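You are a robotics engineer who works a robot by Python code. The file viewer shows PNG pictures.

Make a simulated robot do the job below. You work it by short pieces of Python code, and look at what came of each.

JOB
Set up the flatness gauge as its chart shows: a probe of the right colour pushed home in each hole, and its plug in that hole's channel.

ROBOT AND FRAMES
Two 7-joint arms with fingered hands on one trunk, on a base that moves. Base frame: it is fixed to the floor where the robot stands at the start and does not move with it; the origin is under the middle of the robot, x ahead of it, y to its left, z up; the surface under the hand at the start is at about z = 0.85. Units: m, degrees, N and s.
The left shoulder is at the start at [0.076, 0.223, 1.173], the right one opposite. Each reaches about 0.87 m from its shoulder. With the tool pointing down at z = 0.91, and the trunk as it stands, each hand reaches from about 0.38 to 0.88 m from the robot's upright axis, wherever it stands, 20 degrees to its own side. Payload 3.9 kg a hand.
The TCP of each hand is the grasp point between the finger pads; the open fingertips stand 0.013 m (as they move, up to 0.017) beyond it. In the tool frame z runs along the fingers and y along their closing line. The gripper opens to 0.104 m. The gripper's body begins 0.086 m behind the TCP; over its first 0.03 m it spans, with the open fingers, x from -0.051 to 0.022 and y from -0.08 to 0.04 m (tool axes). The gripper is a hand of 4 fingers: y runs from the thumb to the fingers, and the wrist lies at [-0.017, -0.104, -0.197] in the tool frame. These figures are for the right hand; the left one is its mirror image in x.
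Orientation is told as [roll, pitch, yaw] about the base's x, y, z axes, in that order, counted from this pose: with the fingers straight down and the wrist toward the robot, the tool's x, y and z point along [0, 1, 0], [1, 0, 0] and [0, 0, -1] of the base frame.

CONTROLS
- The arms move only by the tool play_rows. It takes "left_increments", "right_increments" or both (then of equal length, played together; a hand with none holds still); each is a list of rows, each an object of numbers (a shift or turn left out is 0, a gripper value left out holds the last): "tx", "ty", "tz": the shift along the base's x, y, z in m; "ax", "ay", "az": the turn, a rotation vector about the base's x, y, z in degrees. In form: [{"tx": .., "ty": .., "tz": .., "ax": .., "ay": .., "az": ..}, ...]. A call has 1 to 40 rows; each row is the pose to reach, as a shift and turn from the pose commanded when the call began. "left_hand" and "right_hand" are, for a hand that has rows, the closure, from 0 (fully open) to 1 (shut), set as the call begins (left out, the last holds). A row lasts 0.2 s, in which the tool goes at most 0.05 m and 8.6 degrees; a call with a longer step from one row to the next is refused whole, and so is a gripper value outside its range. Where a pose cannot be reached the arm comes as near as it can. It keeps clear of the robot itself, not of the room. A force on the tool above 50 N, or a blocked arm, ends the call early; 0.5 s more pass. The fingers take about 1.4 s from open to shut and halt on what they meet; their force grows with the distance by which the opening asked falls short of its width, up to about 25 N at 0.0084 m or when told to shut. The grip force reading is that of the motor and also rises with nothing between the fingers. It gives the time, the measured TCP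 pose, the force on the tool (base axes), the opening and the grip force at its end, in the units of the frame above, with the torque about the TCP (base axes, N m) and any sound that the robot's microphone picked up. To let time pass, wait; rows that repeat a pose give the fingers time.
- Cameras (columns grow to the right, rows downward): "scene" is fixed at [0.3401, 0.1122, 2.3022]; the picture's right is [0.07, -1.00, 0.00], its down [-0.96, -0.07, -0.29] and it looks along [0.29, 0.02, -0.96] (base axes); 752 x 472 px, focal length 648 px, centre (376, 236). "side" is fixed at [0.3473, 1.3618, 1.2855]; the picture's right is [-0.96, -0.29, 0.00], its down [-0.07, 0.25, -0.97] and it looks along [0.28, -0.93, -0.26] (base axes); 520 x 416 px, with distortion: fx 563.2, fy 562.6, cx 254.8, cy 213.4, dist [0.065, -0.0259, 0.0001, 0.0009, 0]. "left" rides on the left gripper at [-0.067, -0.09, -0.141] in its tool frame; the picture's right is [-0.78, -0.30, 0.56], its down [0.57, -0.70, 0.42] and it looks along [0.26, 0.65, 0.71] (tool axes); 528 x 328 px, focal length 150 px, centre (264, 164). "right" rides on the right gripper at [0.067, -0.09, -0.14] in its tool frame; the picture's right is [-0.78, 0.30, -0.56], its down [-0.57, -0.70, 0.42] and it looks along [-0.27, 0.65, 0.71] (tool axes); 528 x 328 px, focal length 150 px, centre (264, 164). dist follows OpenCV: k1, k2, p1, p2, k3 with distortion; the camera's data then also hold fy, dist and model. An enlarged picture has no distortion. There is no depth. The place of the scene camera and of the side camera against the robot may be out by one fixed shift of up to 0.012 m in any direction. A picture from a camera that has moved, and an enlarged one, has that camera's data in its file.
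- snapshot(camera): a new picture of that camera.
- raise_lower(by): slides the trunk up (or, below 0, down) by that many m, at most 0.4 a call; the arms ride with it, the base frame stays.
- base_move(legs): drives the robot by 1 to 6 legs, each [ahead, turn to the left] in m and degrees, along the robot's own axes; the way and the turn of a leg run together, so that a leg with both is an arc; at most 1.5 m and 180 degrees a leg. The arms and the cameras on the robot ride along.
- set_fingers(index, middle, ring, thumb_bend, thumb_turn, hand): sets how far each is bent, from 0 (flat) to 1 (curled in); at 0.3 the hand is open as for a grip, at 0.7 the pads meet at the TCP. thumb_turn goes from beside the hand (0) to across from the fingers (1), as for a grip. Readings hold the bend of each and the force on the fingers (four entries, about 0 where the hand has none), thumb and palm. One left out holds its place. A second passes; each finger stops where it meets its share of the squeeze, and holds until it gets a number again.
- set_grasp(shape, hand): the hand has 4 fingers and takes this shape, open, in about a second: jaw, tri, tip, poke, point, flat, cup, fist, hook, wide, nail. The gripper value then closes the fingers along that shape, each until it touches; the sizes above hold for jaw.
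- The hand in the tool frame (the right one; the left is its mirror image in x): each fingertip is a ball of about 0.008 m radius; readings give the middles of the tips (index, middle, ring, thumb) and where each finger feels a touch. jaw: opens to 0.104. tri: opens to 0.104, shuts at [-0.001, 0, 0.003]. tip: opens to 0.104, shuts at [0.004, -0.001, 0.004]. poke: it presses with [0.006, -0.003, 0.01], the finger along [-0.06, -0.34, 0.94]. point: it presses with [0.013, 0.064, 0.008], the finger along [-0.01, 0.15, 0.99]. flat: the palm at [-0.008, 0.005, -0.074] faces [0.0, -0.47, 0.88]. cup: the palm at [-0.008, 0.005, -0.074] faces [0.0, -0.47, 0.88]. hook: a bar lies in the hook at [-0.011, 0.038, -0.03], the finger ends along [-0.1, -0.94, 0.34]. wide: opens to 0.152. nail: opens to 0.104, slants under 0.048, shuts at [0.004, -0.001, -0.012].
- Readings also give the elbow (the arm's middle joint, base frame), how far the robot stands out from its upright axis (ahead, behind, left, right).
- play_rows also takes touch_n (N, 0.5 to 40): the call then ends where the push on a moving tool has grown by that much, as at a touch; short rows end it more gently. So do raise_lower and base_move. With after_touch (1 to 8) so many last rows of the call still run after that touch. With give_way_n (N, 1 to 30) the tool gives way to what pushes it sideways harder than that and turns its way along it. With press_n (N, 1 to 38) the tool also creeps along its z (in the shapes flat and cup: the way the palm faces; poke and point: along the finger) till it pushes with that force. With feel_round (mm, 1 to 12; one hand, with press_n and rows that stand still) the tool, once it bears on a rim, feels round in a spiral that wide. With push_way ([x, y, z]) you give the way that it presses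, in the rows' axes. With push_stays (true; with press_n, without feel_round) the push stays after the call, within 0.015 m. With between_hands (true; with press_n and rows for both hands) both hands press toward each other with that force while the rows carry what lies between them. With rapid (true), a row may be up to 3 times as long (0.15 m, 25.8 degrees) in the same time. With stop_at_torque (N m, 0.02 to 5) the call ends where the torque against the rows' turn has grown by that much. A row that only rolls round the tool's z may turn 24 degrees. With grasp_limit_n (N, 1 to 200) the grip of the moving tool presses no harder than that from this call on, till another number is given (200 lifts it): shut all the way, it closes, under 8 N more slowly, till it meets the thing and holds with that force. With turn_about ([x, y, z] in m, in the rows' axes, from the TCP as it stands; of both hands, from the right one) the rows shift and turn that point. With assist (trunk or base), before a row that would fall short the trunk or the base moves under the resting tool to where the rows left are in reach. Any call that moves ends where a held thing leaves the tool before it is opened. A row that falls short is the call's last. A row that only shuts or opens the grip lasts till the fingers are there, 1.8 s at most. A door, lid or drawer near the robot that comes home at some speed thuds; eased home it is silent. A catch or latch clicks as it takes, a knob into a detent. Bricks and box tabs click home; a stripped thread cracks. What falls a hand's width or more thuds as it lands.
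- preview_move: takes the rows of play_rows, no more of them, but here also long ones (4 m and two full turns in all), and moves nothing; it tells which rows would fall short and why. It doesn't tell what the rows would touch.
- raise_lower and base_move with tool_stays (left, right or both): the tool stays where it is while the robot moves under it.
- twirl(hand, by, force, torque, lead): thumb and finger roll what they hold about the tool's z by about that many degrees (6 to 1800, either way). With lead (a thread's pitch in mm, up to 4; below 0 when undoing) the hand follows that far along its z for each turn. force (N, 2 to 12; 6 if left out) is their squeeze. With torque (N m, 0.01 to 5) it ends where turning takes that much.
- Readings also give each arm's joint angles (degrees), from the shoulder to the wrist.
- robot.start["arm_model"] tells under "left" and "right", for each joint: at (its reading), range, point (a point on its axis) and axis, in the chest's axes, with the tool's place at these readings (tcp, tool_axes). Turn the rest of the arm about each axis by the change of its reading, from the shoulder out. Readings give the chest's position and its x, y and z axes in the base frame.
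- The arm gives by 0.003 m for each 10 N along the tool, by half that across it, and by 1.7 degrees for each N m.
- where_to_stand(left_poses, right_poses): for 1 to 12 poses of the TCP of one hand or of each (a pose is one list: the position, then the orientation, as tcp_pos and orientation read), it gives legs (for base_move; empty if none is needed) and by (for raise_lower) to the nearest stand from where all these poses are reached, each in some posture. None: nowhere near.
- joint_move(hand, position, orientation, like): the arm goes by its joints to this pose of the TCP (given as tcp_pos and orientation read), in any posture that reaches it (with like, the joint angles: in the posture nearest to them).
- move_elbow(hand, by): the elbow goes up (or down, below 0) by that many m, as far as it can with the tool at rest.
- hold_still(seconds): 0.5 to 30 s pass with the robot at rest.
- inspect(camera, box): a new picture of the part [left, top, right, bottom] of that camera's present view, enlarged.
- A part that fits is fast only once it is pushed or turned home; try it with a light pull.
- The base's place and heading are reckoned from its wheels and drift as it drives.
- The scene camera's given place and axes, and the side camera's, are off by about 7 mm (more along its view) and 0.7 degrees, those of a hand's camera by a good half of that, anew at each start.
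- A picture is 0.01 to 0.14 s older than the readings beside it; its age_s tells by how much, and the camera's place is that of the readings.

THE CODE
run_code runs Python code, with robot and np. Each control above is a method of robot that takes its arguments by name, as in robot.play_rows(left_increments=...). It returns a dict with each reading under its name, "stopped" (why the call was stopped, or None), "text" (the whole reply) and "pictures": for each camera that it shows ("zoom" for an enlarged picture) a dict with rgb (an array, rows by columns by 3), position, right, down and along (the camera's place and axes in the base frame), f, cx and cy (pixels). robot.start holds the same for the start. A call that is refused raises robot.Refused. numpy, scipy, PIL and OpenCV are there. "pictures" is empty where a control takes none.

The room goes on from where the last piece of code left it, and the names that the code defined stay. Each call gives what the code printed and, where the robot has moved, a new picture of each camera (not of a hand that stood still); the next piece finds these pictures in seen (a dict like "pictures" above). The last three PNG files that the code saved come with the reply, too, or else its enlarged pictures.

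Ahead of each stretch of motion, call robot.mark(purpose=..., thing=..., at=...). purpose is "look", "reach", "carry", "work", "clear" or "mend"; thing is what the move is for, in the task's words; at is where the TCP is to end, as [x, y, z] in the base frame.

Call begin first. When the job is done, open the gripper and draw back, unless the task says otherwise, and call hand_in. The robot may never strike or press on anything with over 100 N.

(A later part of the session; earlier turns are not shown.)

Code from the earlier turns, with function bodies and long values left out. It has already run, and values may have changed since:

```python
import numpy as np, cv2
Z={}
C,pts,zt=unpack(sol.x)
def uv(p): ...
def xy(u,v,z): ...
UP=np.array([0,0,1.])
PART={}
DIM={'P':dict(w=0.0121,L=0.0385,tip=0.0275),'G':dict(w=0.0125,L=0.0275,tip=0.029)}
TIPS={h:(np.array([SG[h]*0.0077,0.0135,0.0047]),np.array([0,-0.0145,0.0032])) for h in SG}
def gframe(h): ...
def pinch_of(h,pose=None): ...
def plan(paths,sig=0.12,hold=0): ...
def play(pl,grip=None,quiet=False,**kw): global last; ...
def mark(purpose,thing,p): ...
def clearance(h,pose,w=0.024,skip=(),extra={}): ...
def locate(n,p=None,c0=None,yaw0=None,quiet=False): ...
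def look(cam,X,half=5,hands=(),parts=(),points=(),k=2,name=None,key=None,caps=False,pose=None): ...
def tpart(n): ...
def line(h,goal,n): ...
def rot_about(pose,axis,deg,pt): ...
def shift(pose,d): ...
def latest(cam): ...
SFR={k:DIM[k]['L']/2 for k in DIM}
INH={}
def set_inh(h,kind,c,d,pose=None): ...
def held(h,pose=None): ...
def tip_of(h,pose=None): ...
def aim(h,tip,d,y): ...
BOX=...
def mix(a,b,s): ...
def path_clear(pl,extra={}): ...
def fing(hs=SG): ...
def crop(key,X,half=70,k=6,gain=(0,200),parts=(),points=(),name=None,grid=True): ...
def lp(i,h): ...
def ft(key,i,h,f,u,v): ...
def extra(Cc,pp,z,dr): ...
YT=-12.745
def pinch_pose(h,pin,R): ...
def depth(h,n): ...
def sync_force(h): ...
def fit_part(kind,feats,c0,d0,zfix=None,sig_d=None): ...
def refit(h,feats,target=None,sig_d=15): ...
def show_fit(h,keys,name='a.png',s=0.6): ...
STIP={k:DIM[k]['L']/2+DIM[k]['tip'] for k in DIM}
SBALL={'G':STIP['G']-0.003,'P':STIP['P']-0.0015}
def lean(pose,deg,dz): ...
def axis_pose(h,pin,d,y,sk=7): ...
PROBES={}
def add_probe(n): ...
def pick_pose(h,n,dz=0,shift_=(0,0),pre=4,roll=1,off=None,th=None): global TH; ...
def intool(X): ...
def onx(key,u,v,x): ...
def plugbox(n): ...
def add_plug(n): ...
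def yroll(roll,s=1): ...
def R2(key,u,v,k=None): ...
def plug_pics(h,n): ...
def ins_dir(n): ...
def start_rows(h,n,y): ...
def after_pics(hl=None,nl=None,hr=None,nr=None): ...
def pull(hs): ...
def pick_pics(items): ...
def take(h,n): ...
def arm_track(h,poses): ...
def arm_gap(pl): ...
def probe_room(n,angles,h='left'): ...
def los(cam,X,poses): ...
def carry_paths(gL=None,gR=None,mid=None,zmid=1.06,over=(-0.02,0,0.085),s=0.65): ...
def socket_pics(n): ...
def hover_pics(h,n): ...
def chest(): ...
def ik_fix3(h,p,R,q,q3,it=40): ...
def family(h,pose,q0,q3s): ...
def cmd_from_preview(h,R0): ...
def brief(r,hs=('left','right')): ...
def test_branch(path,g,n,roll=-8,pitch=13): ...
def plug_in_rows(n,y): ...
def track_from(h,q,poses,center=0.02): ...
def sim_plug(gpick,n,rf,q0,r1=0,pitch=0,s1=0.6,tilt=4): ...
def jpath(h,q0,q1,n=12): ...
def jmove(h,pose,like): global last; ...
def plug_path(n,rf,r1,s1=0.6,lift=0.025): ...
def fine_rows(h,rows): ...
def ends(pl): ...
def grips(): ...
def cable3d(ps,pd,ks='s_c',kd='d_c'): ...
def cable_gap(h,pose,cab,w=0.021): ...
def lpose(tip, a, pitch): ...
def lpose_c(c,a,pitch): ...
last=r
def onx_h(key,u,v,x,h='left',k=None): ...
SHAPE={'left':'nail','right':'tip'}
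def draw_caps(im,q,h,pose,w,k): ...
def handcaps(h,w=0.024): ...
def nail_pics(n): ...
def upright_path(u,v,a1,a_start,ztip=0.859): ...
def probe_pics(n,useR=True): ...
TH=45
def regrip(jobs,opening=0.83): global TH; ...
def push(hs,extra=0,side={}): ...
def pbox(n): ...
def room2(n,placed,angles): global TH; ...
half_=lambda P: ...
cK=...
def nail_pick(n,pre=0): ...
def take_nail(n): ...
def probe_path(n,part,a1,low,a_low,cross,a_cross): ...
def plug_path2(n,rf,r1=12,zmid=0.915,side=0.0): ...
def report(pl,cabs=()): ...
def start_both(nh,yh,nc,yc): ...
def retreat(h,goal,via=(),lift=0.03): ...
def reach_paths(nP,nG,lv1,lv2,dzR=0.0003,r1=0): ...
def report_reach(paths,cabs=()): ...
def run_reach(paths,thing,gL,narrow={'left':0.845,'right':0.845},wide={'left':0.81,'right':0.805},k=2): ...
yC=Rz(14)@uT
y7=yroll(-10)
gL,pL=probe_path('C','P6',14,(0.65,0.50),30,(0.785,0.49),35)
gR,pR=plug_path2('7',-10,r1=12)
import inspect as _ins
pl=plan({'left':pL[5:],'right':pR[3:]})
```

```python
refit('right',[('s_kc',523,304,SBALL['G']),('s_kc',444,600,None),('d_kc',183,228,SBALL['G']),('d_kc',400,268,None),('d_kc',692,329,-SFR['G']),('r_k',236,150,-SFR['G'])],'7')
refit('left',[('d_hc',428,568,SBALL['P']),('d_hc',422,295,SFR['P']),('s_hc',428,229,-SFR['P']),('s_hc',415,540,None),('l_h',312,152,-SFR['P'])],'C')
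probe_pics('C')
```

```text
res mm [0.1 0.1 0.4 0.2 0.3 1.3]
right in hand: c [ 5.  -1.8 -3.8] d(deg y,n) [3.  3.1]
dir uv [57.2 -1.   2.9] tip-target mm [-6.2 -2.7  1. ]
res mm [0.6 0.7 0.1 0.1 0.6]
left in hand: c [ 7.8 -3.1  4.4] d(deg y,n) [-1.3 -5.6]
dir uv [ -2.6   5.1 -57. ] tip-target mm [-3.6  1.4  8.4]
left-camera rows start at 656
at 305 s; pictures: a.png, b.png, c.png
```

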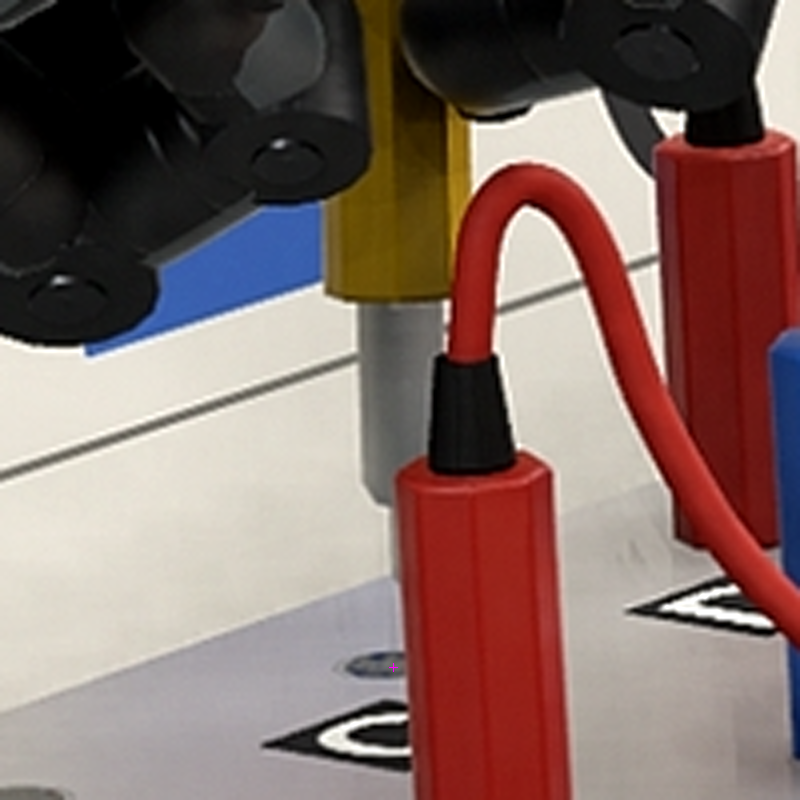

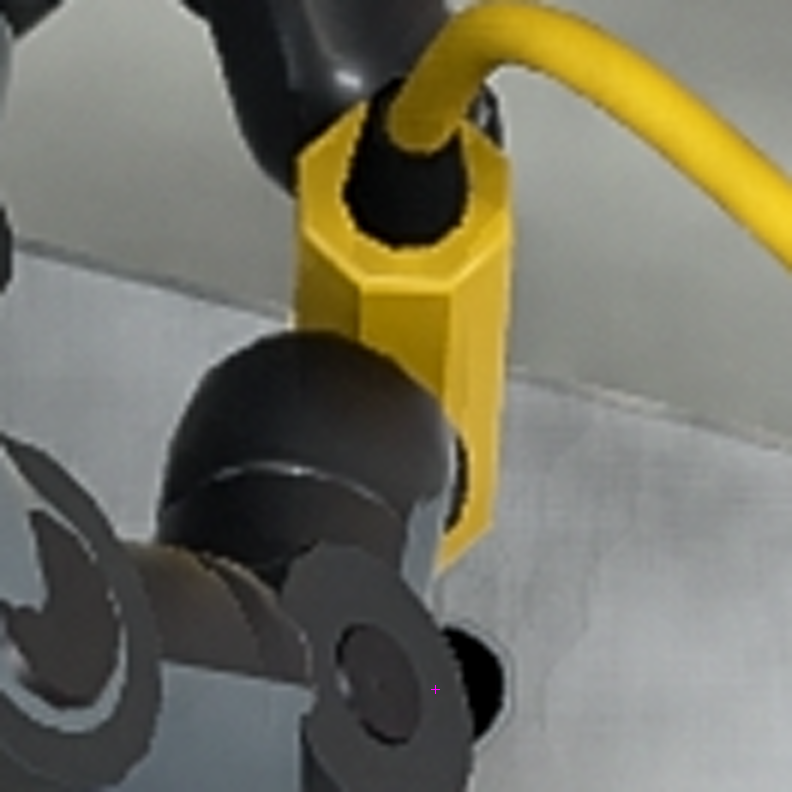

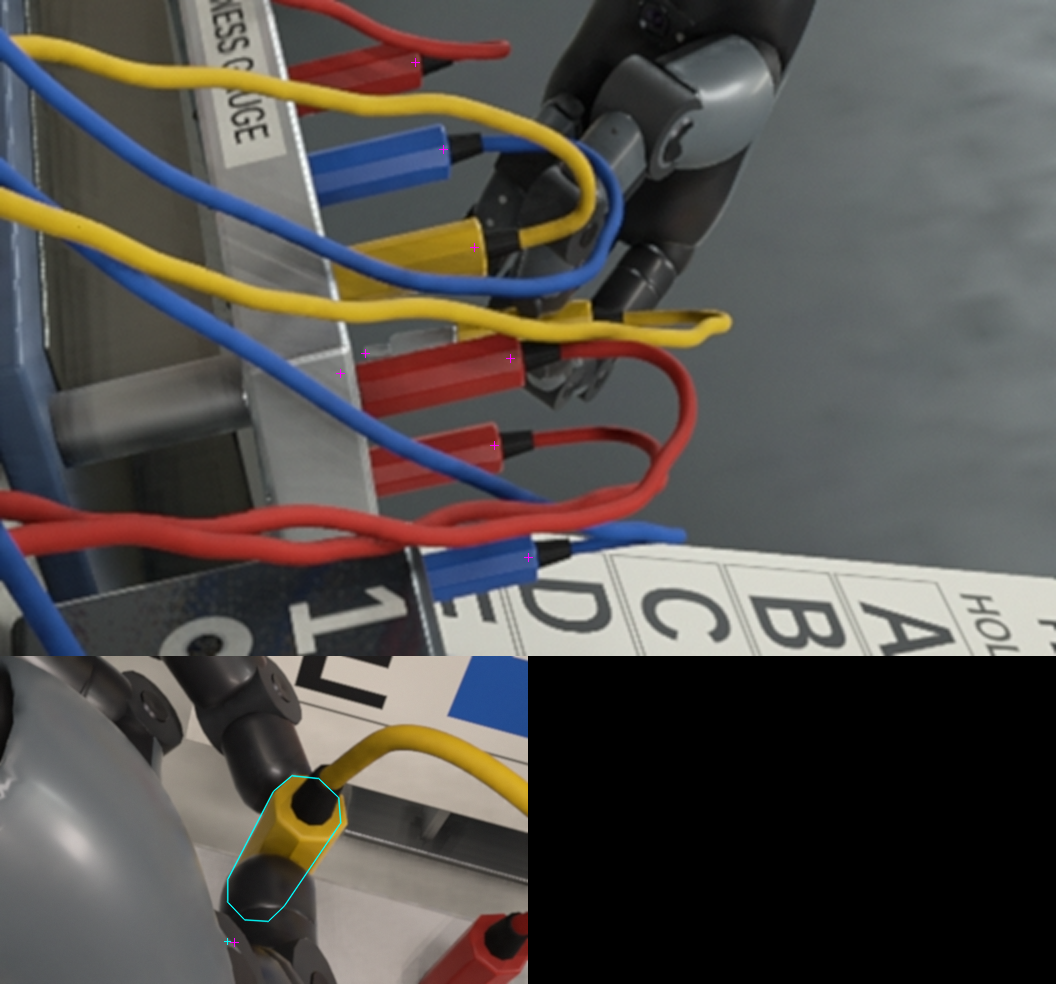

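```python
pl=start_both('C',yC,'7',y7)
report(pl)
mark('work','start the yellow probe into hole C and its plug into channel 7',pl['left'][-1][0])
play(pl,touch_n=5)
grips()
after_pics('left','C','right','7')
```

```text
left 12 rows; least clearance {'chart': (18, 'idx', 0), 'prH': (8, 'thumb', 10), 'tip-plate': (-11, '', 8), 'prG': (15, 'mr', 6), 'tip-under': (7, '', 10), 'plate': (14, 'mr', 10)}
right 12 rows; least clearance {'pl6': (5, 'itip', 9), 'rl6': (6, 'itip', 2), 'pl8': (6, 'ttip', 10), 'rl8': (4, 'ttip', 0), 'tip-box': (-12, '', 10)}
axis gap between arms min 0.448 at row 10 {'left': 'err 0.0000 margin 54', 'right': 'err 0.0000 margin 60'}
max distance between cable ends 0.472
right wrist [ 18  55 -46  84 -15  18  25   0] [ 25  55 -51  80 -15  19  29   0] max q5 step 0
[[0.867, 0.482, 0.936], [0.869, 0.481, 0.932], [0.869, 0.481, 0.924], [0.869, 0.481, 0.917]]
[[0.773, 0.054, 0.89], [0.776, 0.056, 0.89], [0.781, 0.056, 0.89], [0.788, 0.056, 0.89]]
dist [0.47, 0.47, 0.47, 0.46]

t 308.0 | stop: - | []
  left pinch [0.8711 0.4851 0.9727] err [ 0.6 -1.9  0.9] 0.3° F [ 0.4 -0.6 -0.2] w 0.0065 ff [7.9 0.  0.  7.7] q [ 37  29 -18  68  46 -46  60]
  right pinch [0.7417 0.0567 0.8927] err [-0.3 -0.5 -1.3] 0.2° F [-0.4  0.  -0.1] w 0.0104 ff [3.  0.  0.  3.1] q [ 25  55 -52  79 -15  20  29]
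left w 0.0065 [7.9 7.7] contacts d,y,n [4.7 2.9 3. ] [  3.9 -10.7   3.8]
right w 0.0104 [3.  3.1] contacts d,y,n [-1.5  4.7 -1.6] [ 0.5 -7.8 -0.5]
at 308 s; pictures: scene, right, left, side, a.png
```

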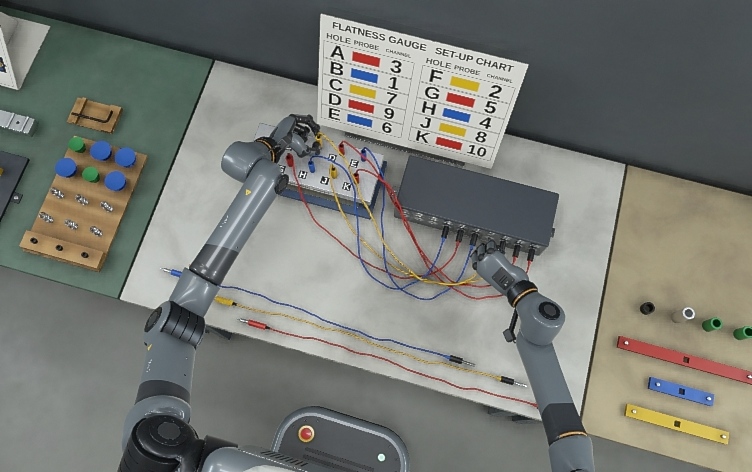

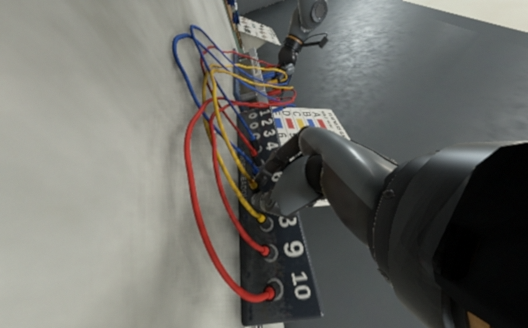

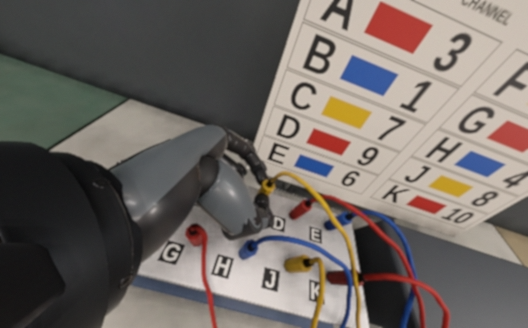

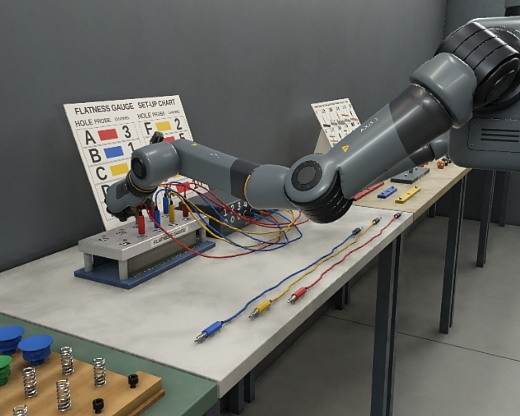

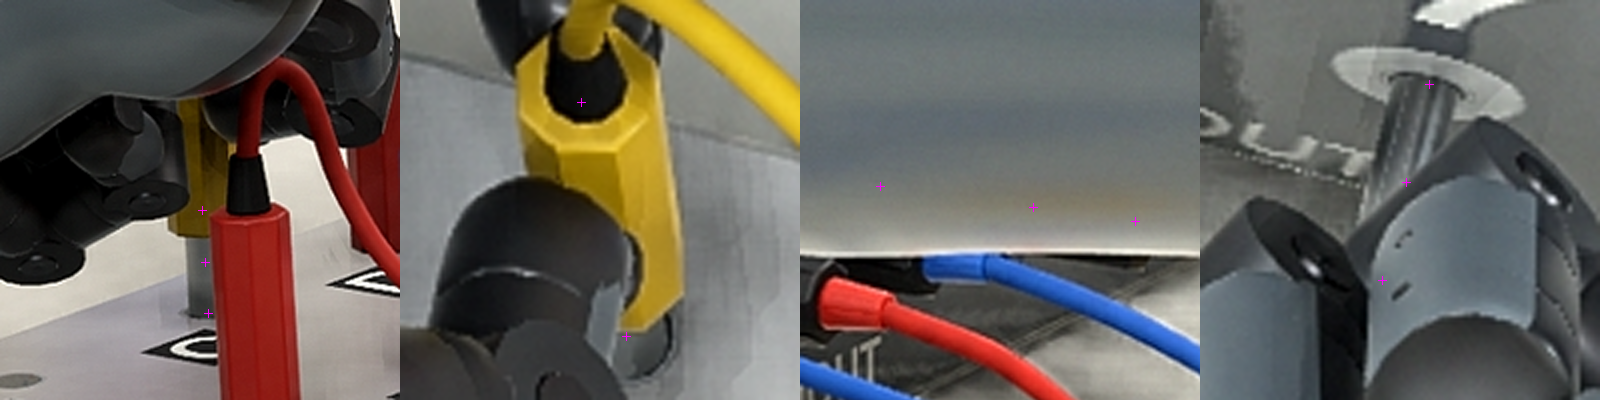

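```python
def regrip_goal(h,n,y,off):
    global TH
    d=ins_dir(n); kind=INH[h][0]; gap=-(tip_of(h)-pts[n])@d+DIM[kind]['tip']
    back=gap+(0.029 if kind=='P' else 0.021)
    TH=53 if SHAPE[h]=='nail' else 45; g=axis_pose(h,pts[n]-d*back+off,d,y); TH=45
    return g,d,gap
offL=0.0025*np.cross(UP,yC); offR=xy(0,0.0005,-0.0003)
a,d1,g1=regrip_goal('left','C',yC,offL); b,d2,g2=regrip_goal('right','7',y7,offR)
print(g1,g2,uv(offL), uv(pinch_of('left')[0]),uv(pinch_of('left',a)[0]))
pl={'left':[a,shift(a,d1*g1),shift(a,d1*(g1+0.0075))],'right':[b,shift(b,d2*g2),shift(b,d2*(g2+0.004))]}
report(pl)
```

```text
0.014999999999999989 0.017500000000000026 [-0.0006  0.0024  0.    ] [0.8705 0.4869 0.9718] [0.8683 0.4836 0.9742]
left 3 rows; least clearance {'chart': (15, 'idx', 0), 'prG': (15, 'mr', 1), 'prH': (3, 'thumb', 2), 'tip-plate': (-11, '', 0), 'tip-under': (-12, '', 2), 'plate': (3, 'mr', 2)}
right 3 rows; least clearance {'pl6': (0, 'idip', 2), 'rl6': (4, 'idip', 0), 'pl8': (0, 'ttip', 2), 'rl8': (1, 'thumb', 1), 'tip-box': (-31, '', 2), 'box': (8, 'itip', 2)}
axis gap between arms min 0.440 at row 2 {'left': 'err 0.0000 margin 53', 'right': 'err 0.0000 margin 61'}
max distance between cable ends 0.458
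right wrist [ 19  52 -46  83 -15  14  25   0] [ 23  50 -48  77 -15  15  25   0] max q5 step 0
[[0.856, 0.489, 0.92]]
[[0.787, 0.051, 0.887]]
dist [0.46]

at 308 s; pictures: none, as the robot has not moved
```

```python
mark('work','firm grip on the yellow probe in C and its plug in channel 7',a[0])
regrip({'left':('C',yC,offL),'right':('7',y7,offR)},opening=0.845)
fing()
after_pics('left','C','right','7')
```

```text
t 311.6 | stop: stopped in row 1 (left hand): the held thing left the tool; the commanded p | []
  left pinch [0.867  0.4837 0.9748] err [0. 0. 0.] 0.0° F [ 0.3 -0.5 -0.7] w 0.0001 ff [0.1 0.  0.  0.1] q [ 45  29 -24  64  40 -60  65]
  right pinch [0.7396 0.0564 0.8896] err [0. 0. 0.] 0.0° F [-0.6  0.1  0.6] w 0.01 ff [12.9  0.   0.  13.2] q [ 19  52 -46  82 -16  14  25]
left [[-0.0081, 0.0039, -0.0138], [-0.0002, -0.0062, -0.0148]] touch None [0.1, 0.0, 0.0, 0.0, 0.1, 0.1] [0.77, 0.99, 1.0, 0.55, 1.0]
right [[0.0083, 0.0103, 0.0043], [-0.0021, -0.0124, 0.0017]] touch [[0.0049, 0.0064, 0.0032], None, None, [0.0009, -0.0076, 0.0028]] [12.9, 0.0, 0.0, 0.0, 13.2, 0.0] [0.69, 0.98, 1.0, 0.66, 1.0]
at 312 s; pictures: scene, right, left, side, a.png
```

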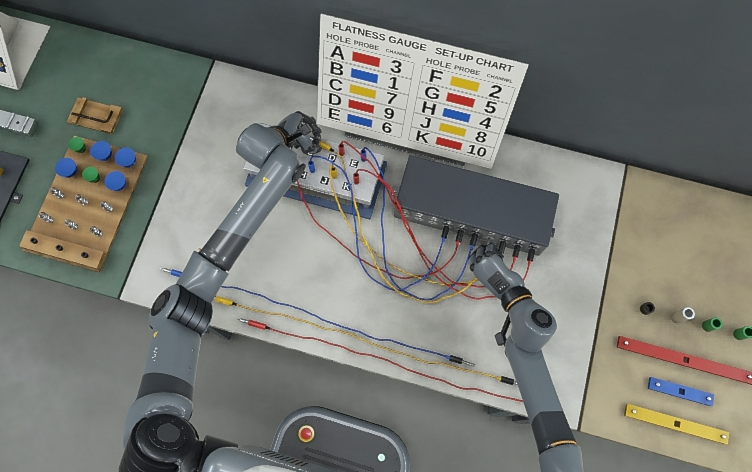

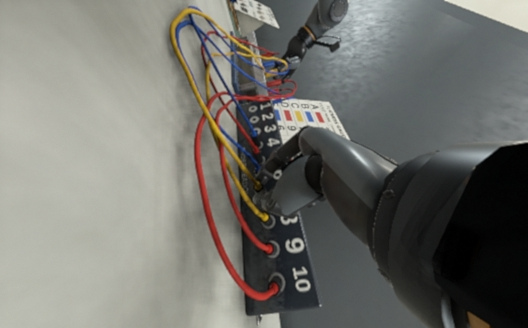

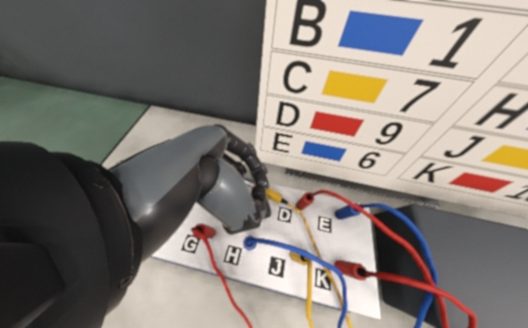

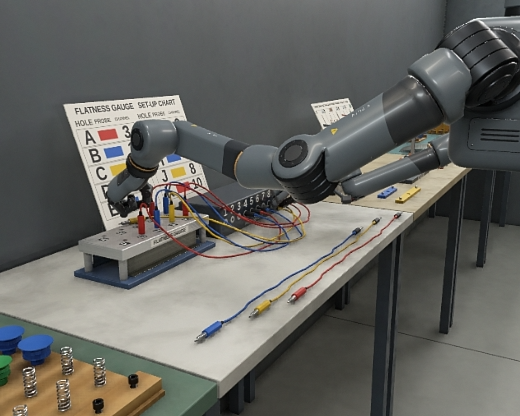

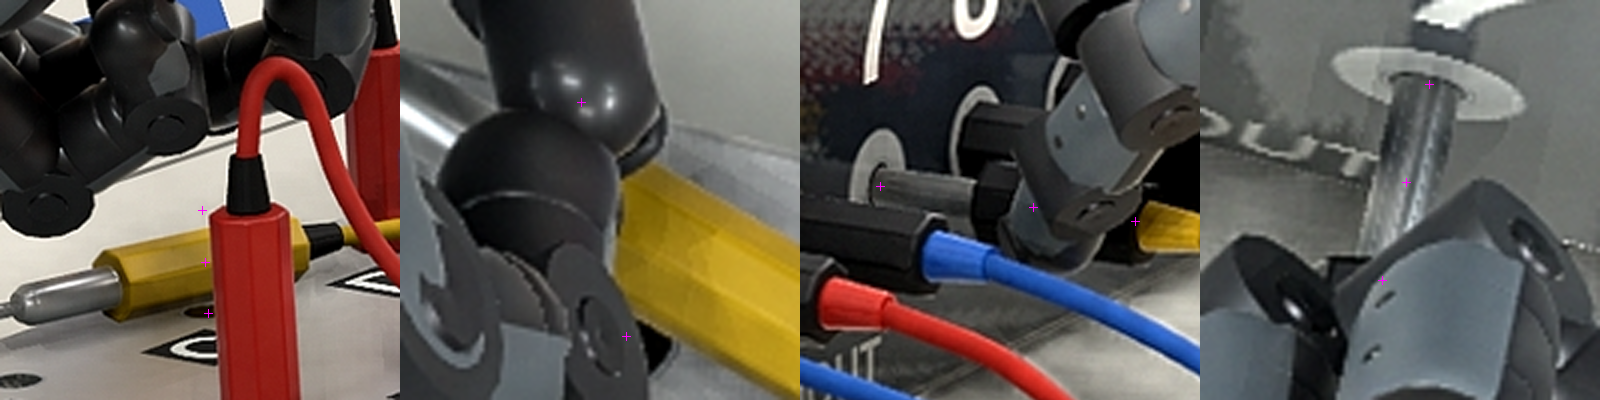

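```python
print(last['text'])
for k in 'ABCDEFGHJK': print(k,np.round(uv(pts[k]),4))
X=pts['C']+UP*0.0065
a=look('side',[X],7,key='d_m',k=1,name='a.png'); b=look('scene',[X],7,key='s_m',k=1,name='b.png'); c=look('left',[X],30,key='l_m',k=1,name='c.png')
```

```text
time_s: 311.6
left_tcp_pos: [0.9506, 0.2765, 0.9625]
left_orientation: [-33.0, 14.5, 17.0]
left_wrist_force: [0.2, -0.6, -0.7]
left_mean force: [-0.01, 0.15, 0.35]
left_wrist_torque: [-0.02, -0.01, 0.01]
left_grip_width: 0.0001
left_finger_force: 16.3
left_shape: nail
left_bend: [0.77, 0.99, 1.0, 0.55, 1.0]
left_finger forces: [0.1, 0.0, 0.0, 0.0, 0.1, 0.1]
left_fingertips: [[-0.0081, 0.0039, -0.0138], [0.0108, -0.0028, -0.0546], [0.0302, -0.007, -0.062], [-0.0002, -0.0062, -0.0148]]
left_joint angles: [44.6, 29.4, -23.9, 63.8, 40.3, -60.5, 64.6]
left_elbow: [0.5237, 0.4868, 1.1147]
right_tcp_pos: [0.7332, -0.1097, 0.8949]
right_orientation: [-42.1, -22.4, 60.7]
right_wrist_force: [-0.6, 0.2, 0.6]
right_mean force: [-0.12, -0.01, 0.17]
right_wrist_torque: [0.0, 0.01, -0.02]
right_grip_width: 0.01
right_finger_force: 15.8
right_shape: tip
right_bend: [0.69, 0.98, 1.0, 0.66, 1.0]
right_finger forces: [12.9, 0.0, 0.0, 0.0, 13.2, 0.0]
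right_fingertips: [[0.0083, 0.0103, 0.0043], [-0.0104, -0.0026, -0.0536], [-0.0301, -0.0066, -0.061], [-0.0021, -0.0124, 0.0017]]
right_touch: [[0.0049, 0.0064, 0.0032], -, -, [0.0009, -0.0076, 0.0028]]
right_joint angles: [19.2, 52.1, -46.0, 82.4, -15.5, 13.7, 25.0]
right_elbow: [0.2216, -0.2165, 1.097]
left joints allow a turn about the tool's z of: [60.0, -50.0]
right joints allow a turn about the tool's z of: [70.0, -260.0]
trunk travel left (down, up): [-0.725, 0.215]
robot x, y, heading: [0.154, 0.2457, -13.6]
stands out: [0.817, 0.237, 0.399, 0.507]
chest position: [0.1524, 0.2453, 1.271]
chest axes: [[0.971, -0.2391, -0.0001], [0.2391, 0.971, 0.0002], [0.0001, -0.0002, 1.0]]
stopped in row 1 (left hand): the held thing left the tool; the commanded pose is now the measured one
A [0.8689 0.5851 0.9302]
B [0.8689 0.5331 0.9302]
C [0.8689 0.4812 0.9302]
D [0.8689 0.4292 0.9302]
E [0.8689 0.3772 0.9302]
F [0.8109 0.5851 0.9302]
G [0.8109 0.5331 0.9302]
H [0.8109 0.4812 0.9302]
J [0.8109 0.4292 0.9302]
K [0.811  0.3772 0.9302]
at 312 s; pictures: a.png, b.png, c.png
```

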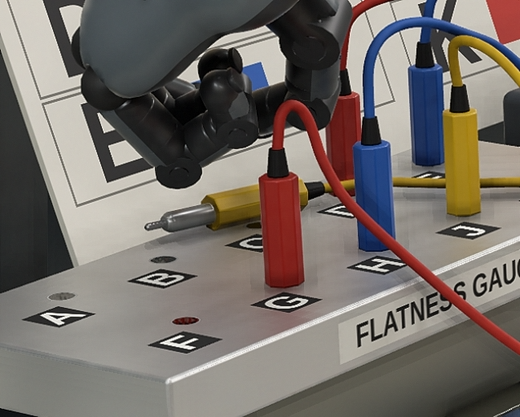

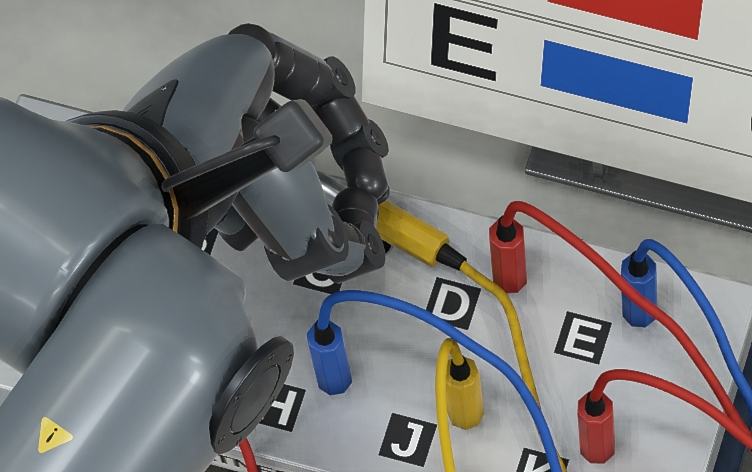

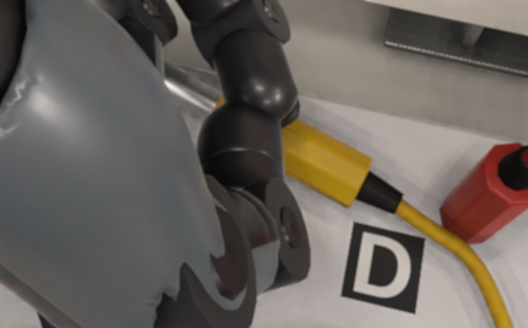

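```python
print(DIM,STIP)
print(PART['P7'],YT)
c0=xy(0.878,0.475,0.9302+0.006); d0=xy(0.35,0.94,0); 
feats=[('d_m',150,226,SBALL['P']),('d_m',208,213,SFR['P']),('s_m',441,251,-SFR['P']),('s_m',390,221,None),('s_m',330,187,None),('l_m',361,181,-SFR['P']),('l_m',185,93,None)]
c,d,e=fit_part('P',feats,c0,d0,sig_d=20); print(uv(c),uv(d),e)
c,d,e=fit_part('P',feats,c0,d0,zfix=0.9302+PART['P7'][0][2]-0.85,sig_d=20); print(uv(c),uv(d),e)
cM,dM=c,d
prt=[('P',c,d,np.cross(UP,d))]
a=look('side',[c],4,parts=prt,k=2,name='a.png',key='d_m2'); b=look('scene',[c],5,parts=prt,k=1,name='b.png',key='s_m2'); c_=look('left',[c],30,parts=prt,k=2,name='c.png',key='l_m2')
```

```text
{'P': {'w': 0.0121, 'L': 0.0385, 'tip': 0.029}, 'G': {'w': 0.0125, 'L': 0.0275, 'tip': 0.029}} {'P': 0.04825, 'G': 0.04275}
(array([0.6568, 0.5803, 0.8561]), np.float64(75.88691957653097)) -12.745
[0.8644 0.5362 1.0139] [ 0.4131  0.6144 -0.6722] [ 9.9 10.   4.9  0.1  0.1 33.1  4.6]
[0.8774 0.5492 0.9806] [-0.4425  0.8844  0.1487] [13.  13.1 12.2  4.3 11.6 35.7 14.9]
at 312 s; pictures: a.png, b.png, c.png
```

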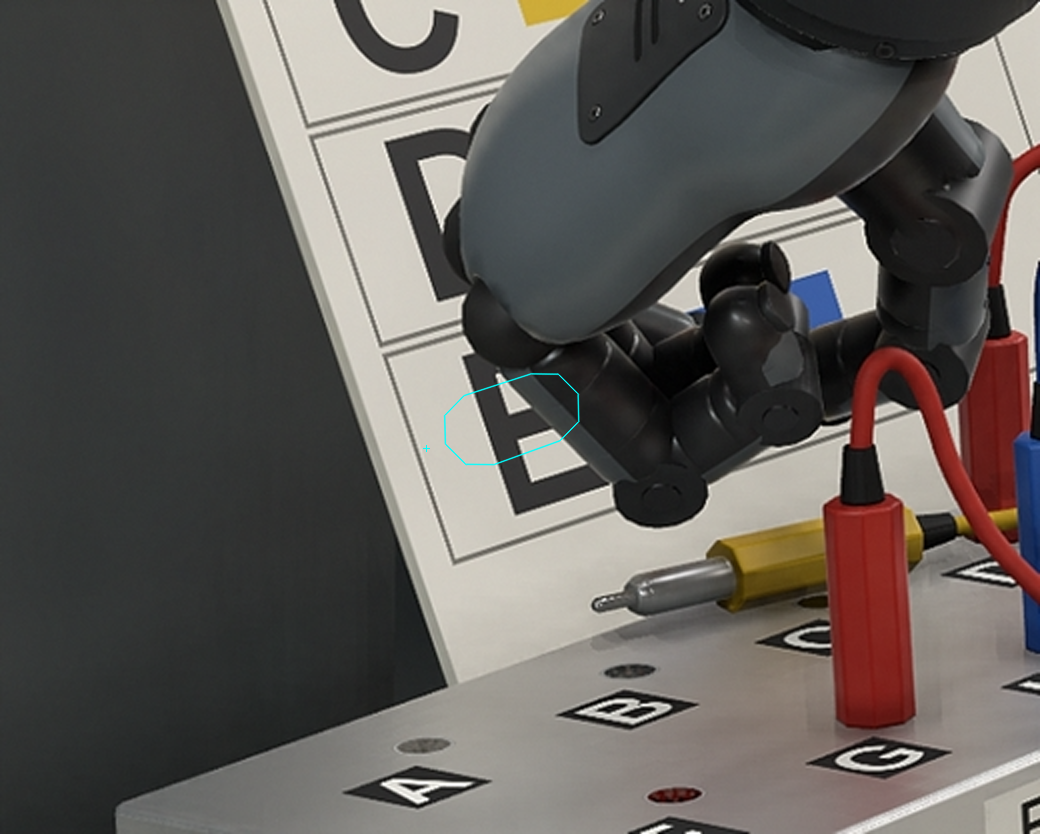

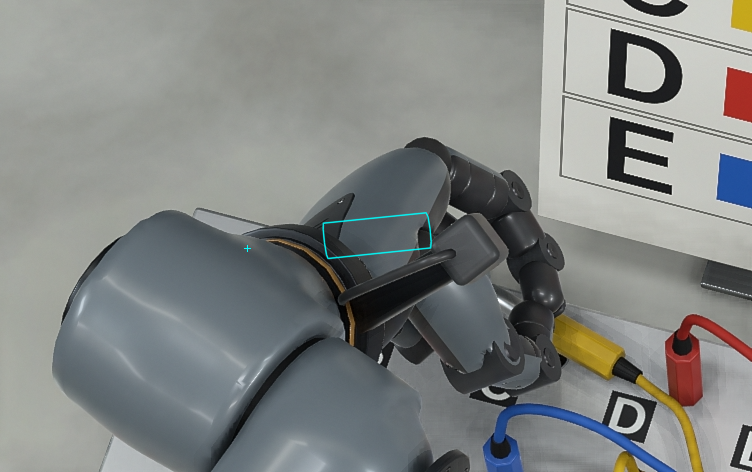

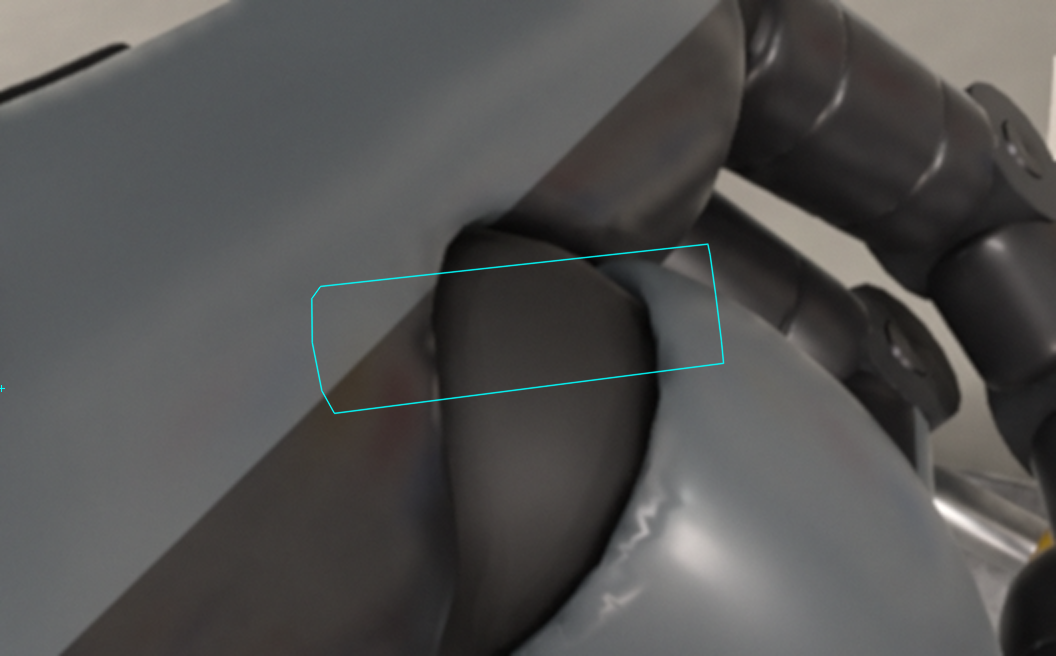

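```python
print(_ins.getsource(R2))
for k in ('d_m','s_m','l_m'): Z[k]['k']=1
c,d,e=fit_part('P',feats,c0,d0,sig_d=20); print(uv(c),uv(d),e)
c,d,e=fit_part('P',feats,c0,d0,zfix=0.9302+0.0061,sig_d=20); print(uv(c),uv(d),e)
cM,dM=c,d
prt=[('P',c,d,np.cross(UP,d))]
a=look('side',[c],4,parts=prt,k=2,name='a.png',key='d_m2'); b=look('scene',[c],5,parts=prt,k=1,name='b.png',key='s_m2'); c_=look('left',[c],30,parts=prt,k=2,name='c.png',key='l_m2')
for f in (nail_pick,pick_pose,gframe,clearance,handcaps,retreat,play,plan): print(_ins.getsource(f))
print(BOX); print(PROBES); print(TIPS)
```

```text
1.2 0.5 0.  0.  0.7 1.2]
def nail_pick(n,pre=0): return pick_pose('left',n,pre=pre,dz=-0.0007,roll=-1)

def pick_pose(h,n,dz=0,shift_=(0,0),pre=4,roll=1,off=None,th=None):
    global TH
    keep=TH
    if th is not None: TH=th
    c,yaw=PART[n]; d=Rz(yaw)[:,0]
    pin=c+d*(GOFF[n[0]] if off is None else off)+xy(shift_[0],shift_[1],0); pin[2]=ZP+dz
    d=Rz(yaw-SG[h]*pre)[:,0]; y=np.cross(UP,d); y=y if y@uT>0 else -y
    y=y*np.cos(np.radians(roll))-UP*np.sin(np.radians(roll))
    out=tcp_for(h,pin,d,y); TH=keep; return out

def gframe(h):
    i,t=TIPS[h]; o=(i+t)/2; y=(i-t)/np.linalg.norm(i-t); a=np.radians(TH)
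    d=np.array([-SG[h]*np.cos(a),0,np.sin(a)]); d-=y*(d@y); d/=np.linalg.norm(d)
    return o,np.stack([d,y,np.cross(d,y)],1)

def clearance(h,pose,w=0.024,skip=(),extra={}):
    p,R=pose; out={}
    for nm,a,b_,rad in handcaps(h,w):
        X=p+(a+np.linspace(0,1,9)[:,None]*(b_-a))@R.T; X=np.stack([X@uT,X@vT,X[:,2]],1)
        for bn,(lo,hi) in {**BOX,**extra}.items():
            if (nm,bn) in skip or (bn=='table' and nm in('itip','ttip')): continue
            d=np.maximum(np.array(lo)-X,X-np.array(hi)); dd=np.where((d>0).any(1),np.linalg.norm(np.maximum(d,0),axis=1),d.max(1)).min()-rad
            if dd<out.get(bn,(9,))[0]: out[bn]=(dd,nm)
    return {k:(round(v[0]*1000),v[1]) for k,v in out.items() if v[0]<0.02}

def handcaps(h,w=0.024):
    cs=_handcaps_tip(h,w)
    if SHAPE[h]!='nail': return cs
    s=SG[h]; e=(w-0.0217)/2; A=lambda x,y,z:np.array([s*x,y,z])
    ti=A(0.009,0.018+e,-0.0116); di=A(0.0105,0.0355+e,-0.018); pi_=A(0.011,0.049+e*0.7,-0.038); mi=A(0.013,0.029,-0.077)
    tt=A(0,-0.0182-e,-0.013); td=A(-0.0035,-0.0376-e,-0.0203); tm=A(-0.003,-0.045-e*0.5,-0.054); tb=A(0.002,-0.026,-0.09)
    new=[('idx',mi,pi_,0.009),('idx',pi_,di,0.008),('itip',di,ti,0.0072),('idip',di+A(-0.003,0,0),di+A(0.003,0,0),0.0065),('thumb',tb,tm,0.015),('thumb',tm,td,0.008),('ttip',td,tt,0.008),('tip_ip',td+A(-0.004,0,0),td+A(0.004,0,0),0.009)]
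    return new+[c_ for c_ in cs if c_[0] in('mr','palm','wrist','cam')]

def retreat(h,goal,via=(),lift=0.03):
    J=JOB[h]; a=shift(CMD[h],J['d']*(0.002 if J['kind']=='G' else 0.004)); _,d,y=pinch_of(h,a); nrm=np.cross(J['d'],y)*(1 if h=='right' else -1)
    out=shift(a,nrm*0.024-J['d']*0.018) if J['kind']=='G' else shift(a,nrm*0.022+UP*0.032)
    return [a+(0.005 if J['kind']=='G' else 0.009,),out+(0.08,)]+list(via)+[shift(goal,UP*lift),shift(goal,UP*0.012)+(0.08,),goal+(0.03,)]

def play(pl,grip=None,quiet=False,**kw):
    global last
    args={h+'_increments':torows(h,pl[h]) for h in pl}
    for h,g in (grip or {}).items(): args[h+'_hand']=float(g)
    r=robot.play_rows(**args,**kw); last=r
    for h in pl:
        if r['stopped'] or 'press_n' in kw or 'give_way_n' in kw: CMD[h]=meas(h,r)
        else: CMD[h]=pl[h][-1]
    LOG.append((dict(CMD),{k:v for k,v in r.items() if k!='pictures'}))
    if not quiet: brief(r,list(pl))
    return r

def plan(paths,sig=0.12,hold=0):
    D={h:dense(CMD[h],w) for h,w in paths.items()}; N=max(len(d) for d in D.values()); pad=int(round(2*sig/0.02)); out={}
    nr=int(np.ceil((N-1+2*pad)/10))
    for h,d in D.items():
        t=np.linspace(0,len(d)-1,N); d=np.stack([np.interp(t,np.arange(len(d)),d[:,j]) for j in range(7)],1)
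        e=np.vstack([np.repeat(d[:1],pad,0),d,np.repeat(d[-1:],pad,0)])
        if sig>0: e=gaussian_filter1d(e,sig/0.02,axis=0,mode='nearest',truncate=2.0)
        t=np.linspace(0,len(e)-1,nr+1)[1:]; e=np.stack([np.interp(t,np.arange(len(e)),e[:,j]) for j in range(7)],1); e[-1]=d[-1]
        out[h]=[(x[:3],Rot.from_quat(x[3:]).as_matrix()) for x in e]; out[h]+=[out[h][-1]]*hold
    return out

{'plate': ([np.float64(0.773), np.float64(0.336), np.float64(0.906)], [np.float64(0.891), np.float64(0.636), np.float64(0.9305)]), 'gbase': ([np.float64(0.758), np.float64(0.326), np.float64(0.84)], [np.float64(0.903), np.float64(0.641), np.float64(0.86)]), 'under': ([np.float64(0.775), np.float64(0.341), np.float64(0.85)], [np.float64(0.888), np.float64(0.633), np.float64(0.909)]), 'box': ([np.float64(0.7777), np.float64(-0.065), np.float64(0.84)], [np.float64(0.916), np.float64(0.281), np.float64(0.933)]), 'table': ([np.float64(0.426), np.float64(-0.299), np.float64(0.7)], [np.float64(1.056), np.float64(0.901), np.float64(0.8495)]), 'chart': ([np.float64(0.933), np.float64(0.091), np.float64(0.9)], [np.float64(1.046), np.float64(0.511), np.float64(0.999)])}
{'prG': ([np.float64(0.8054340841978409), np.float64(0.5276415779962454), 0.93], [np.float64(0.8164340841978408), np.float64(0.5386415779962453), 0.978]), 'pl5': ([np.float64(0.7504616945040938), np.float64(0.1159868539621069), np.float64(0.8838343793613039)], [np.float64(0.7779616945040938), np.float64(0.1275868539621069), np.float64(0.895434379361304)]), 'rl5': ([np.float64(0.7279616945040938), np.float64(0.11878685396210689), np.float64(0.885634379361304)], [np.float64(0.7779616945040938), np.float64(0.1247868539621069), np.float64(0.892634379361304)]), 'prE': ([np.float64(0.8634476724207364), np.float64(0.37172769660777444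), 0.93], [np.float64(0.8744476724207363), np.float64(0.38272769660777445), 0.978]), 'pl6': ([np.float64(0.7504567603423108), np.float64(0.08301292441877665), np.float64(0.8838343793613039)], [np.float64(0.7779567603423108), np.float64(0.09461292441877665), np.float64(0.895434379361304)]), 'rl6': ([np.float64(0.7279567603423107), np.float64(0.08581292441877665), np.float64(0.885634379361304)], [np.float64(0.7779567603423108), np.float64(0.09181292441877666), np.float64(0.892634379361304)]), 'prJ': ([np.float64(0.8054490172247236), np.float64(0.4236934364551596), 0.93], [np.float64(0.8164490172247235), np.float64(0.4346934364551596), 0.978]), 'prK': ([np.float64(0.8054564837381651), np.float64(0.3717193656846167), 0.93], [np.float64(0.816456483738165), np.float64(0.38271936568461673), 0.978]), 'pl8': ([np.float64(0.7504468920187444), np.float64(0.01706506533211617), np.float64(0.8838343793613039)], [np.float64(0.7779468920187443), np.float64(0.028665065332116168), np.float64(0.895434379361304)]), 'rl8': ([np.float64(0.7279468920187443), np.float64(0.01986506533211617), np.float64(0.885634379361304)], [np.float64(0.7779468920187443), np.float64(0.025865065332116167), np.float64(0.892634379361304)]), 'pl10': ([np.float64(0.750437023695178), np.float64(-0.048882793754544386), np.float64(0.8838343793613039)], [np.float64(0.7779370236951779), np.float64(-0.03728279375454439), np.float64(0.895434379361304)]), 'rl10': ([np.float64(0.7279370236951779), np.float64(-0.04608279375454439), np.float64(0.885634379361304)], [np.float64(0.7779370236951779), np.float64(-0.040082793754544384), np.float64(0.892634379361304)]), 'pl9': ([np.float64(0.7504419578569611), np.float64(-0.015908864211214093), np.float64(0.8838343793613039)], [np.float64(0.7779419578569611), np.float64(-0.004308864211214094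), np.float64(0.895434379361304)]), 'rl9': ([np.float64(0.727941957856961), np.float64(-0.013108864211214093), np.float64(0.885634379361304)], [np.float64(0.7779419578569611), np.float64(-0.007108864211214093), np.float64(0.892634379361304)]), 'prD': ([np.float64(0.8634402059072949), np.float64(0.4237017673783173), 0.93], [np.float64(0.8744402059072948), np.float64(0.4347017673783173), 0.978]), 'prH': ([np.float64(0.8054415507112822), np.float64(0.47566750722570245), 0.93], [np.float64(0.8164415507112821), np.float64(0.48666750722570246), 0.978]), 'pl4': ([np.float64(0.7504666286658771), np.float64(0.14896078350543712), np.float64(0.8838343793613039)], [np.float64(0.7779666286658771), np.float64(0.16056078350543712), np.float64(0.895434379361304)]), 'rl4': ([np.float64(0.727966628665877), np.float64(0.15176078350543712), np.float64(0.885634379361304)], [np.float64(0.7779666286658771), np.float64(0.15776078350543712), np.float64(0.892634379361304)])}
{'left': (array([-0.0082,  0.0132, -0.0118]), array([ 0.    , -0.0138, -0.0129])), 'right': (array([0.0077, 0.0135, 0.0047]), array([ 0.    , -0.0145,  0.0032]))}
at 312 s; pictures: a.png, b.png, c.png
```

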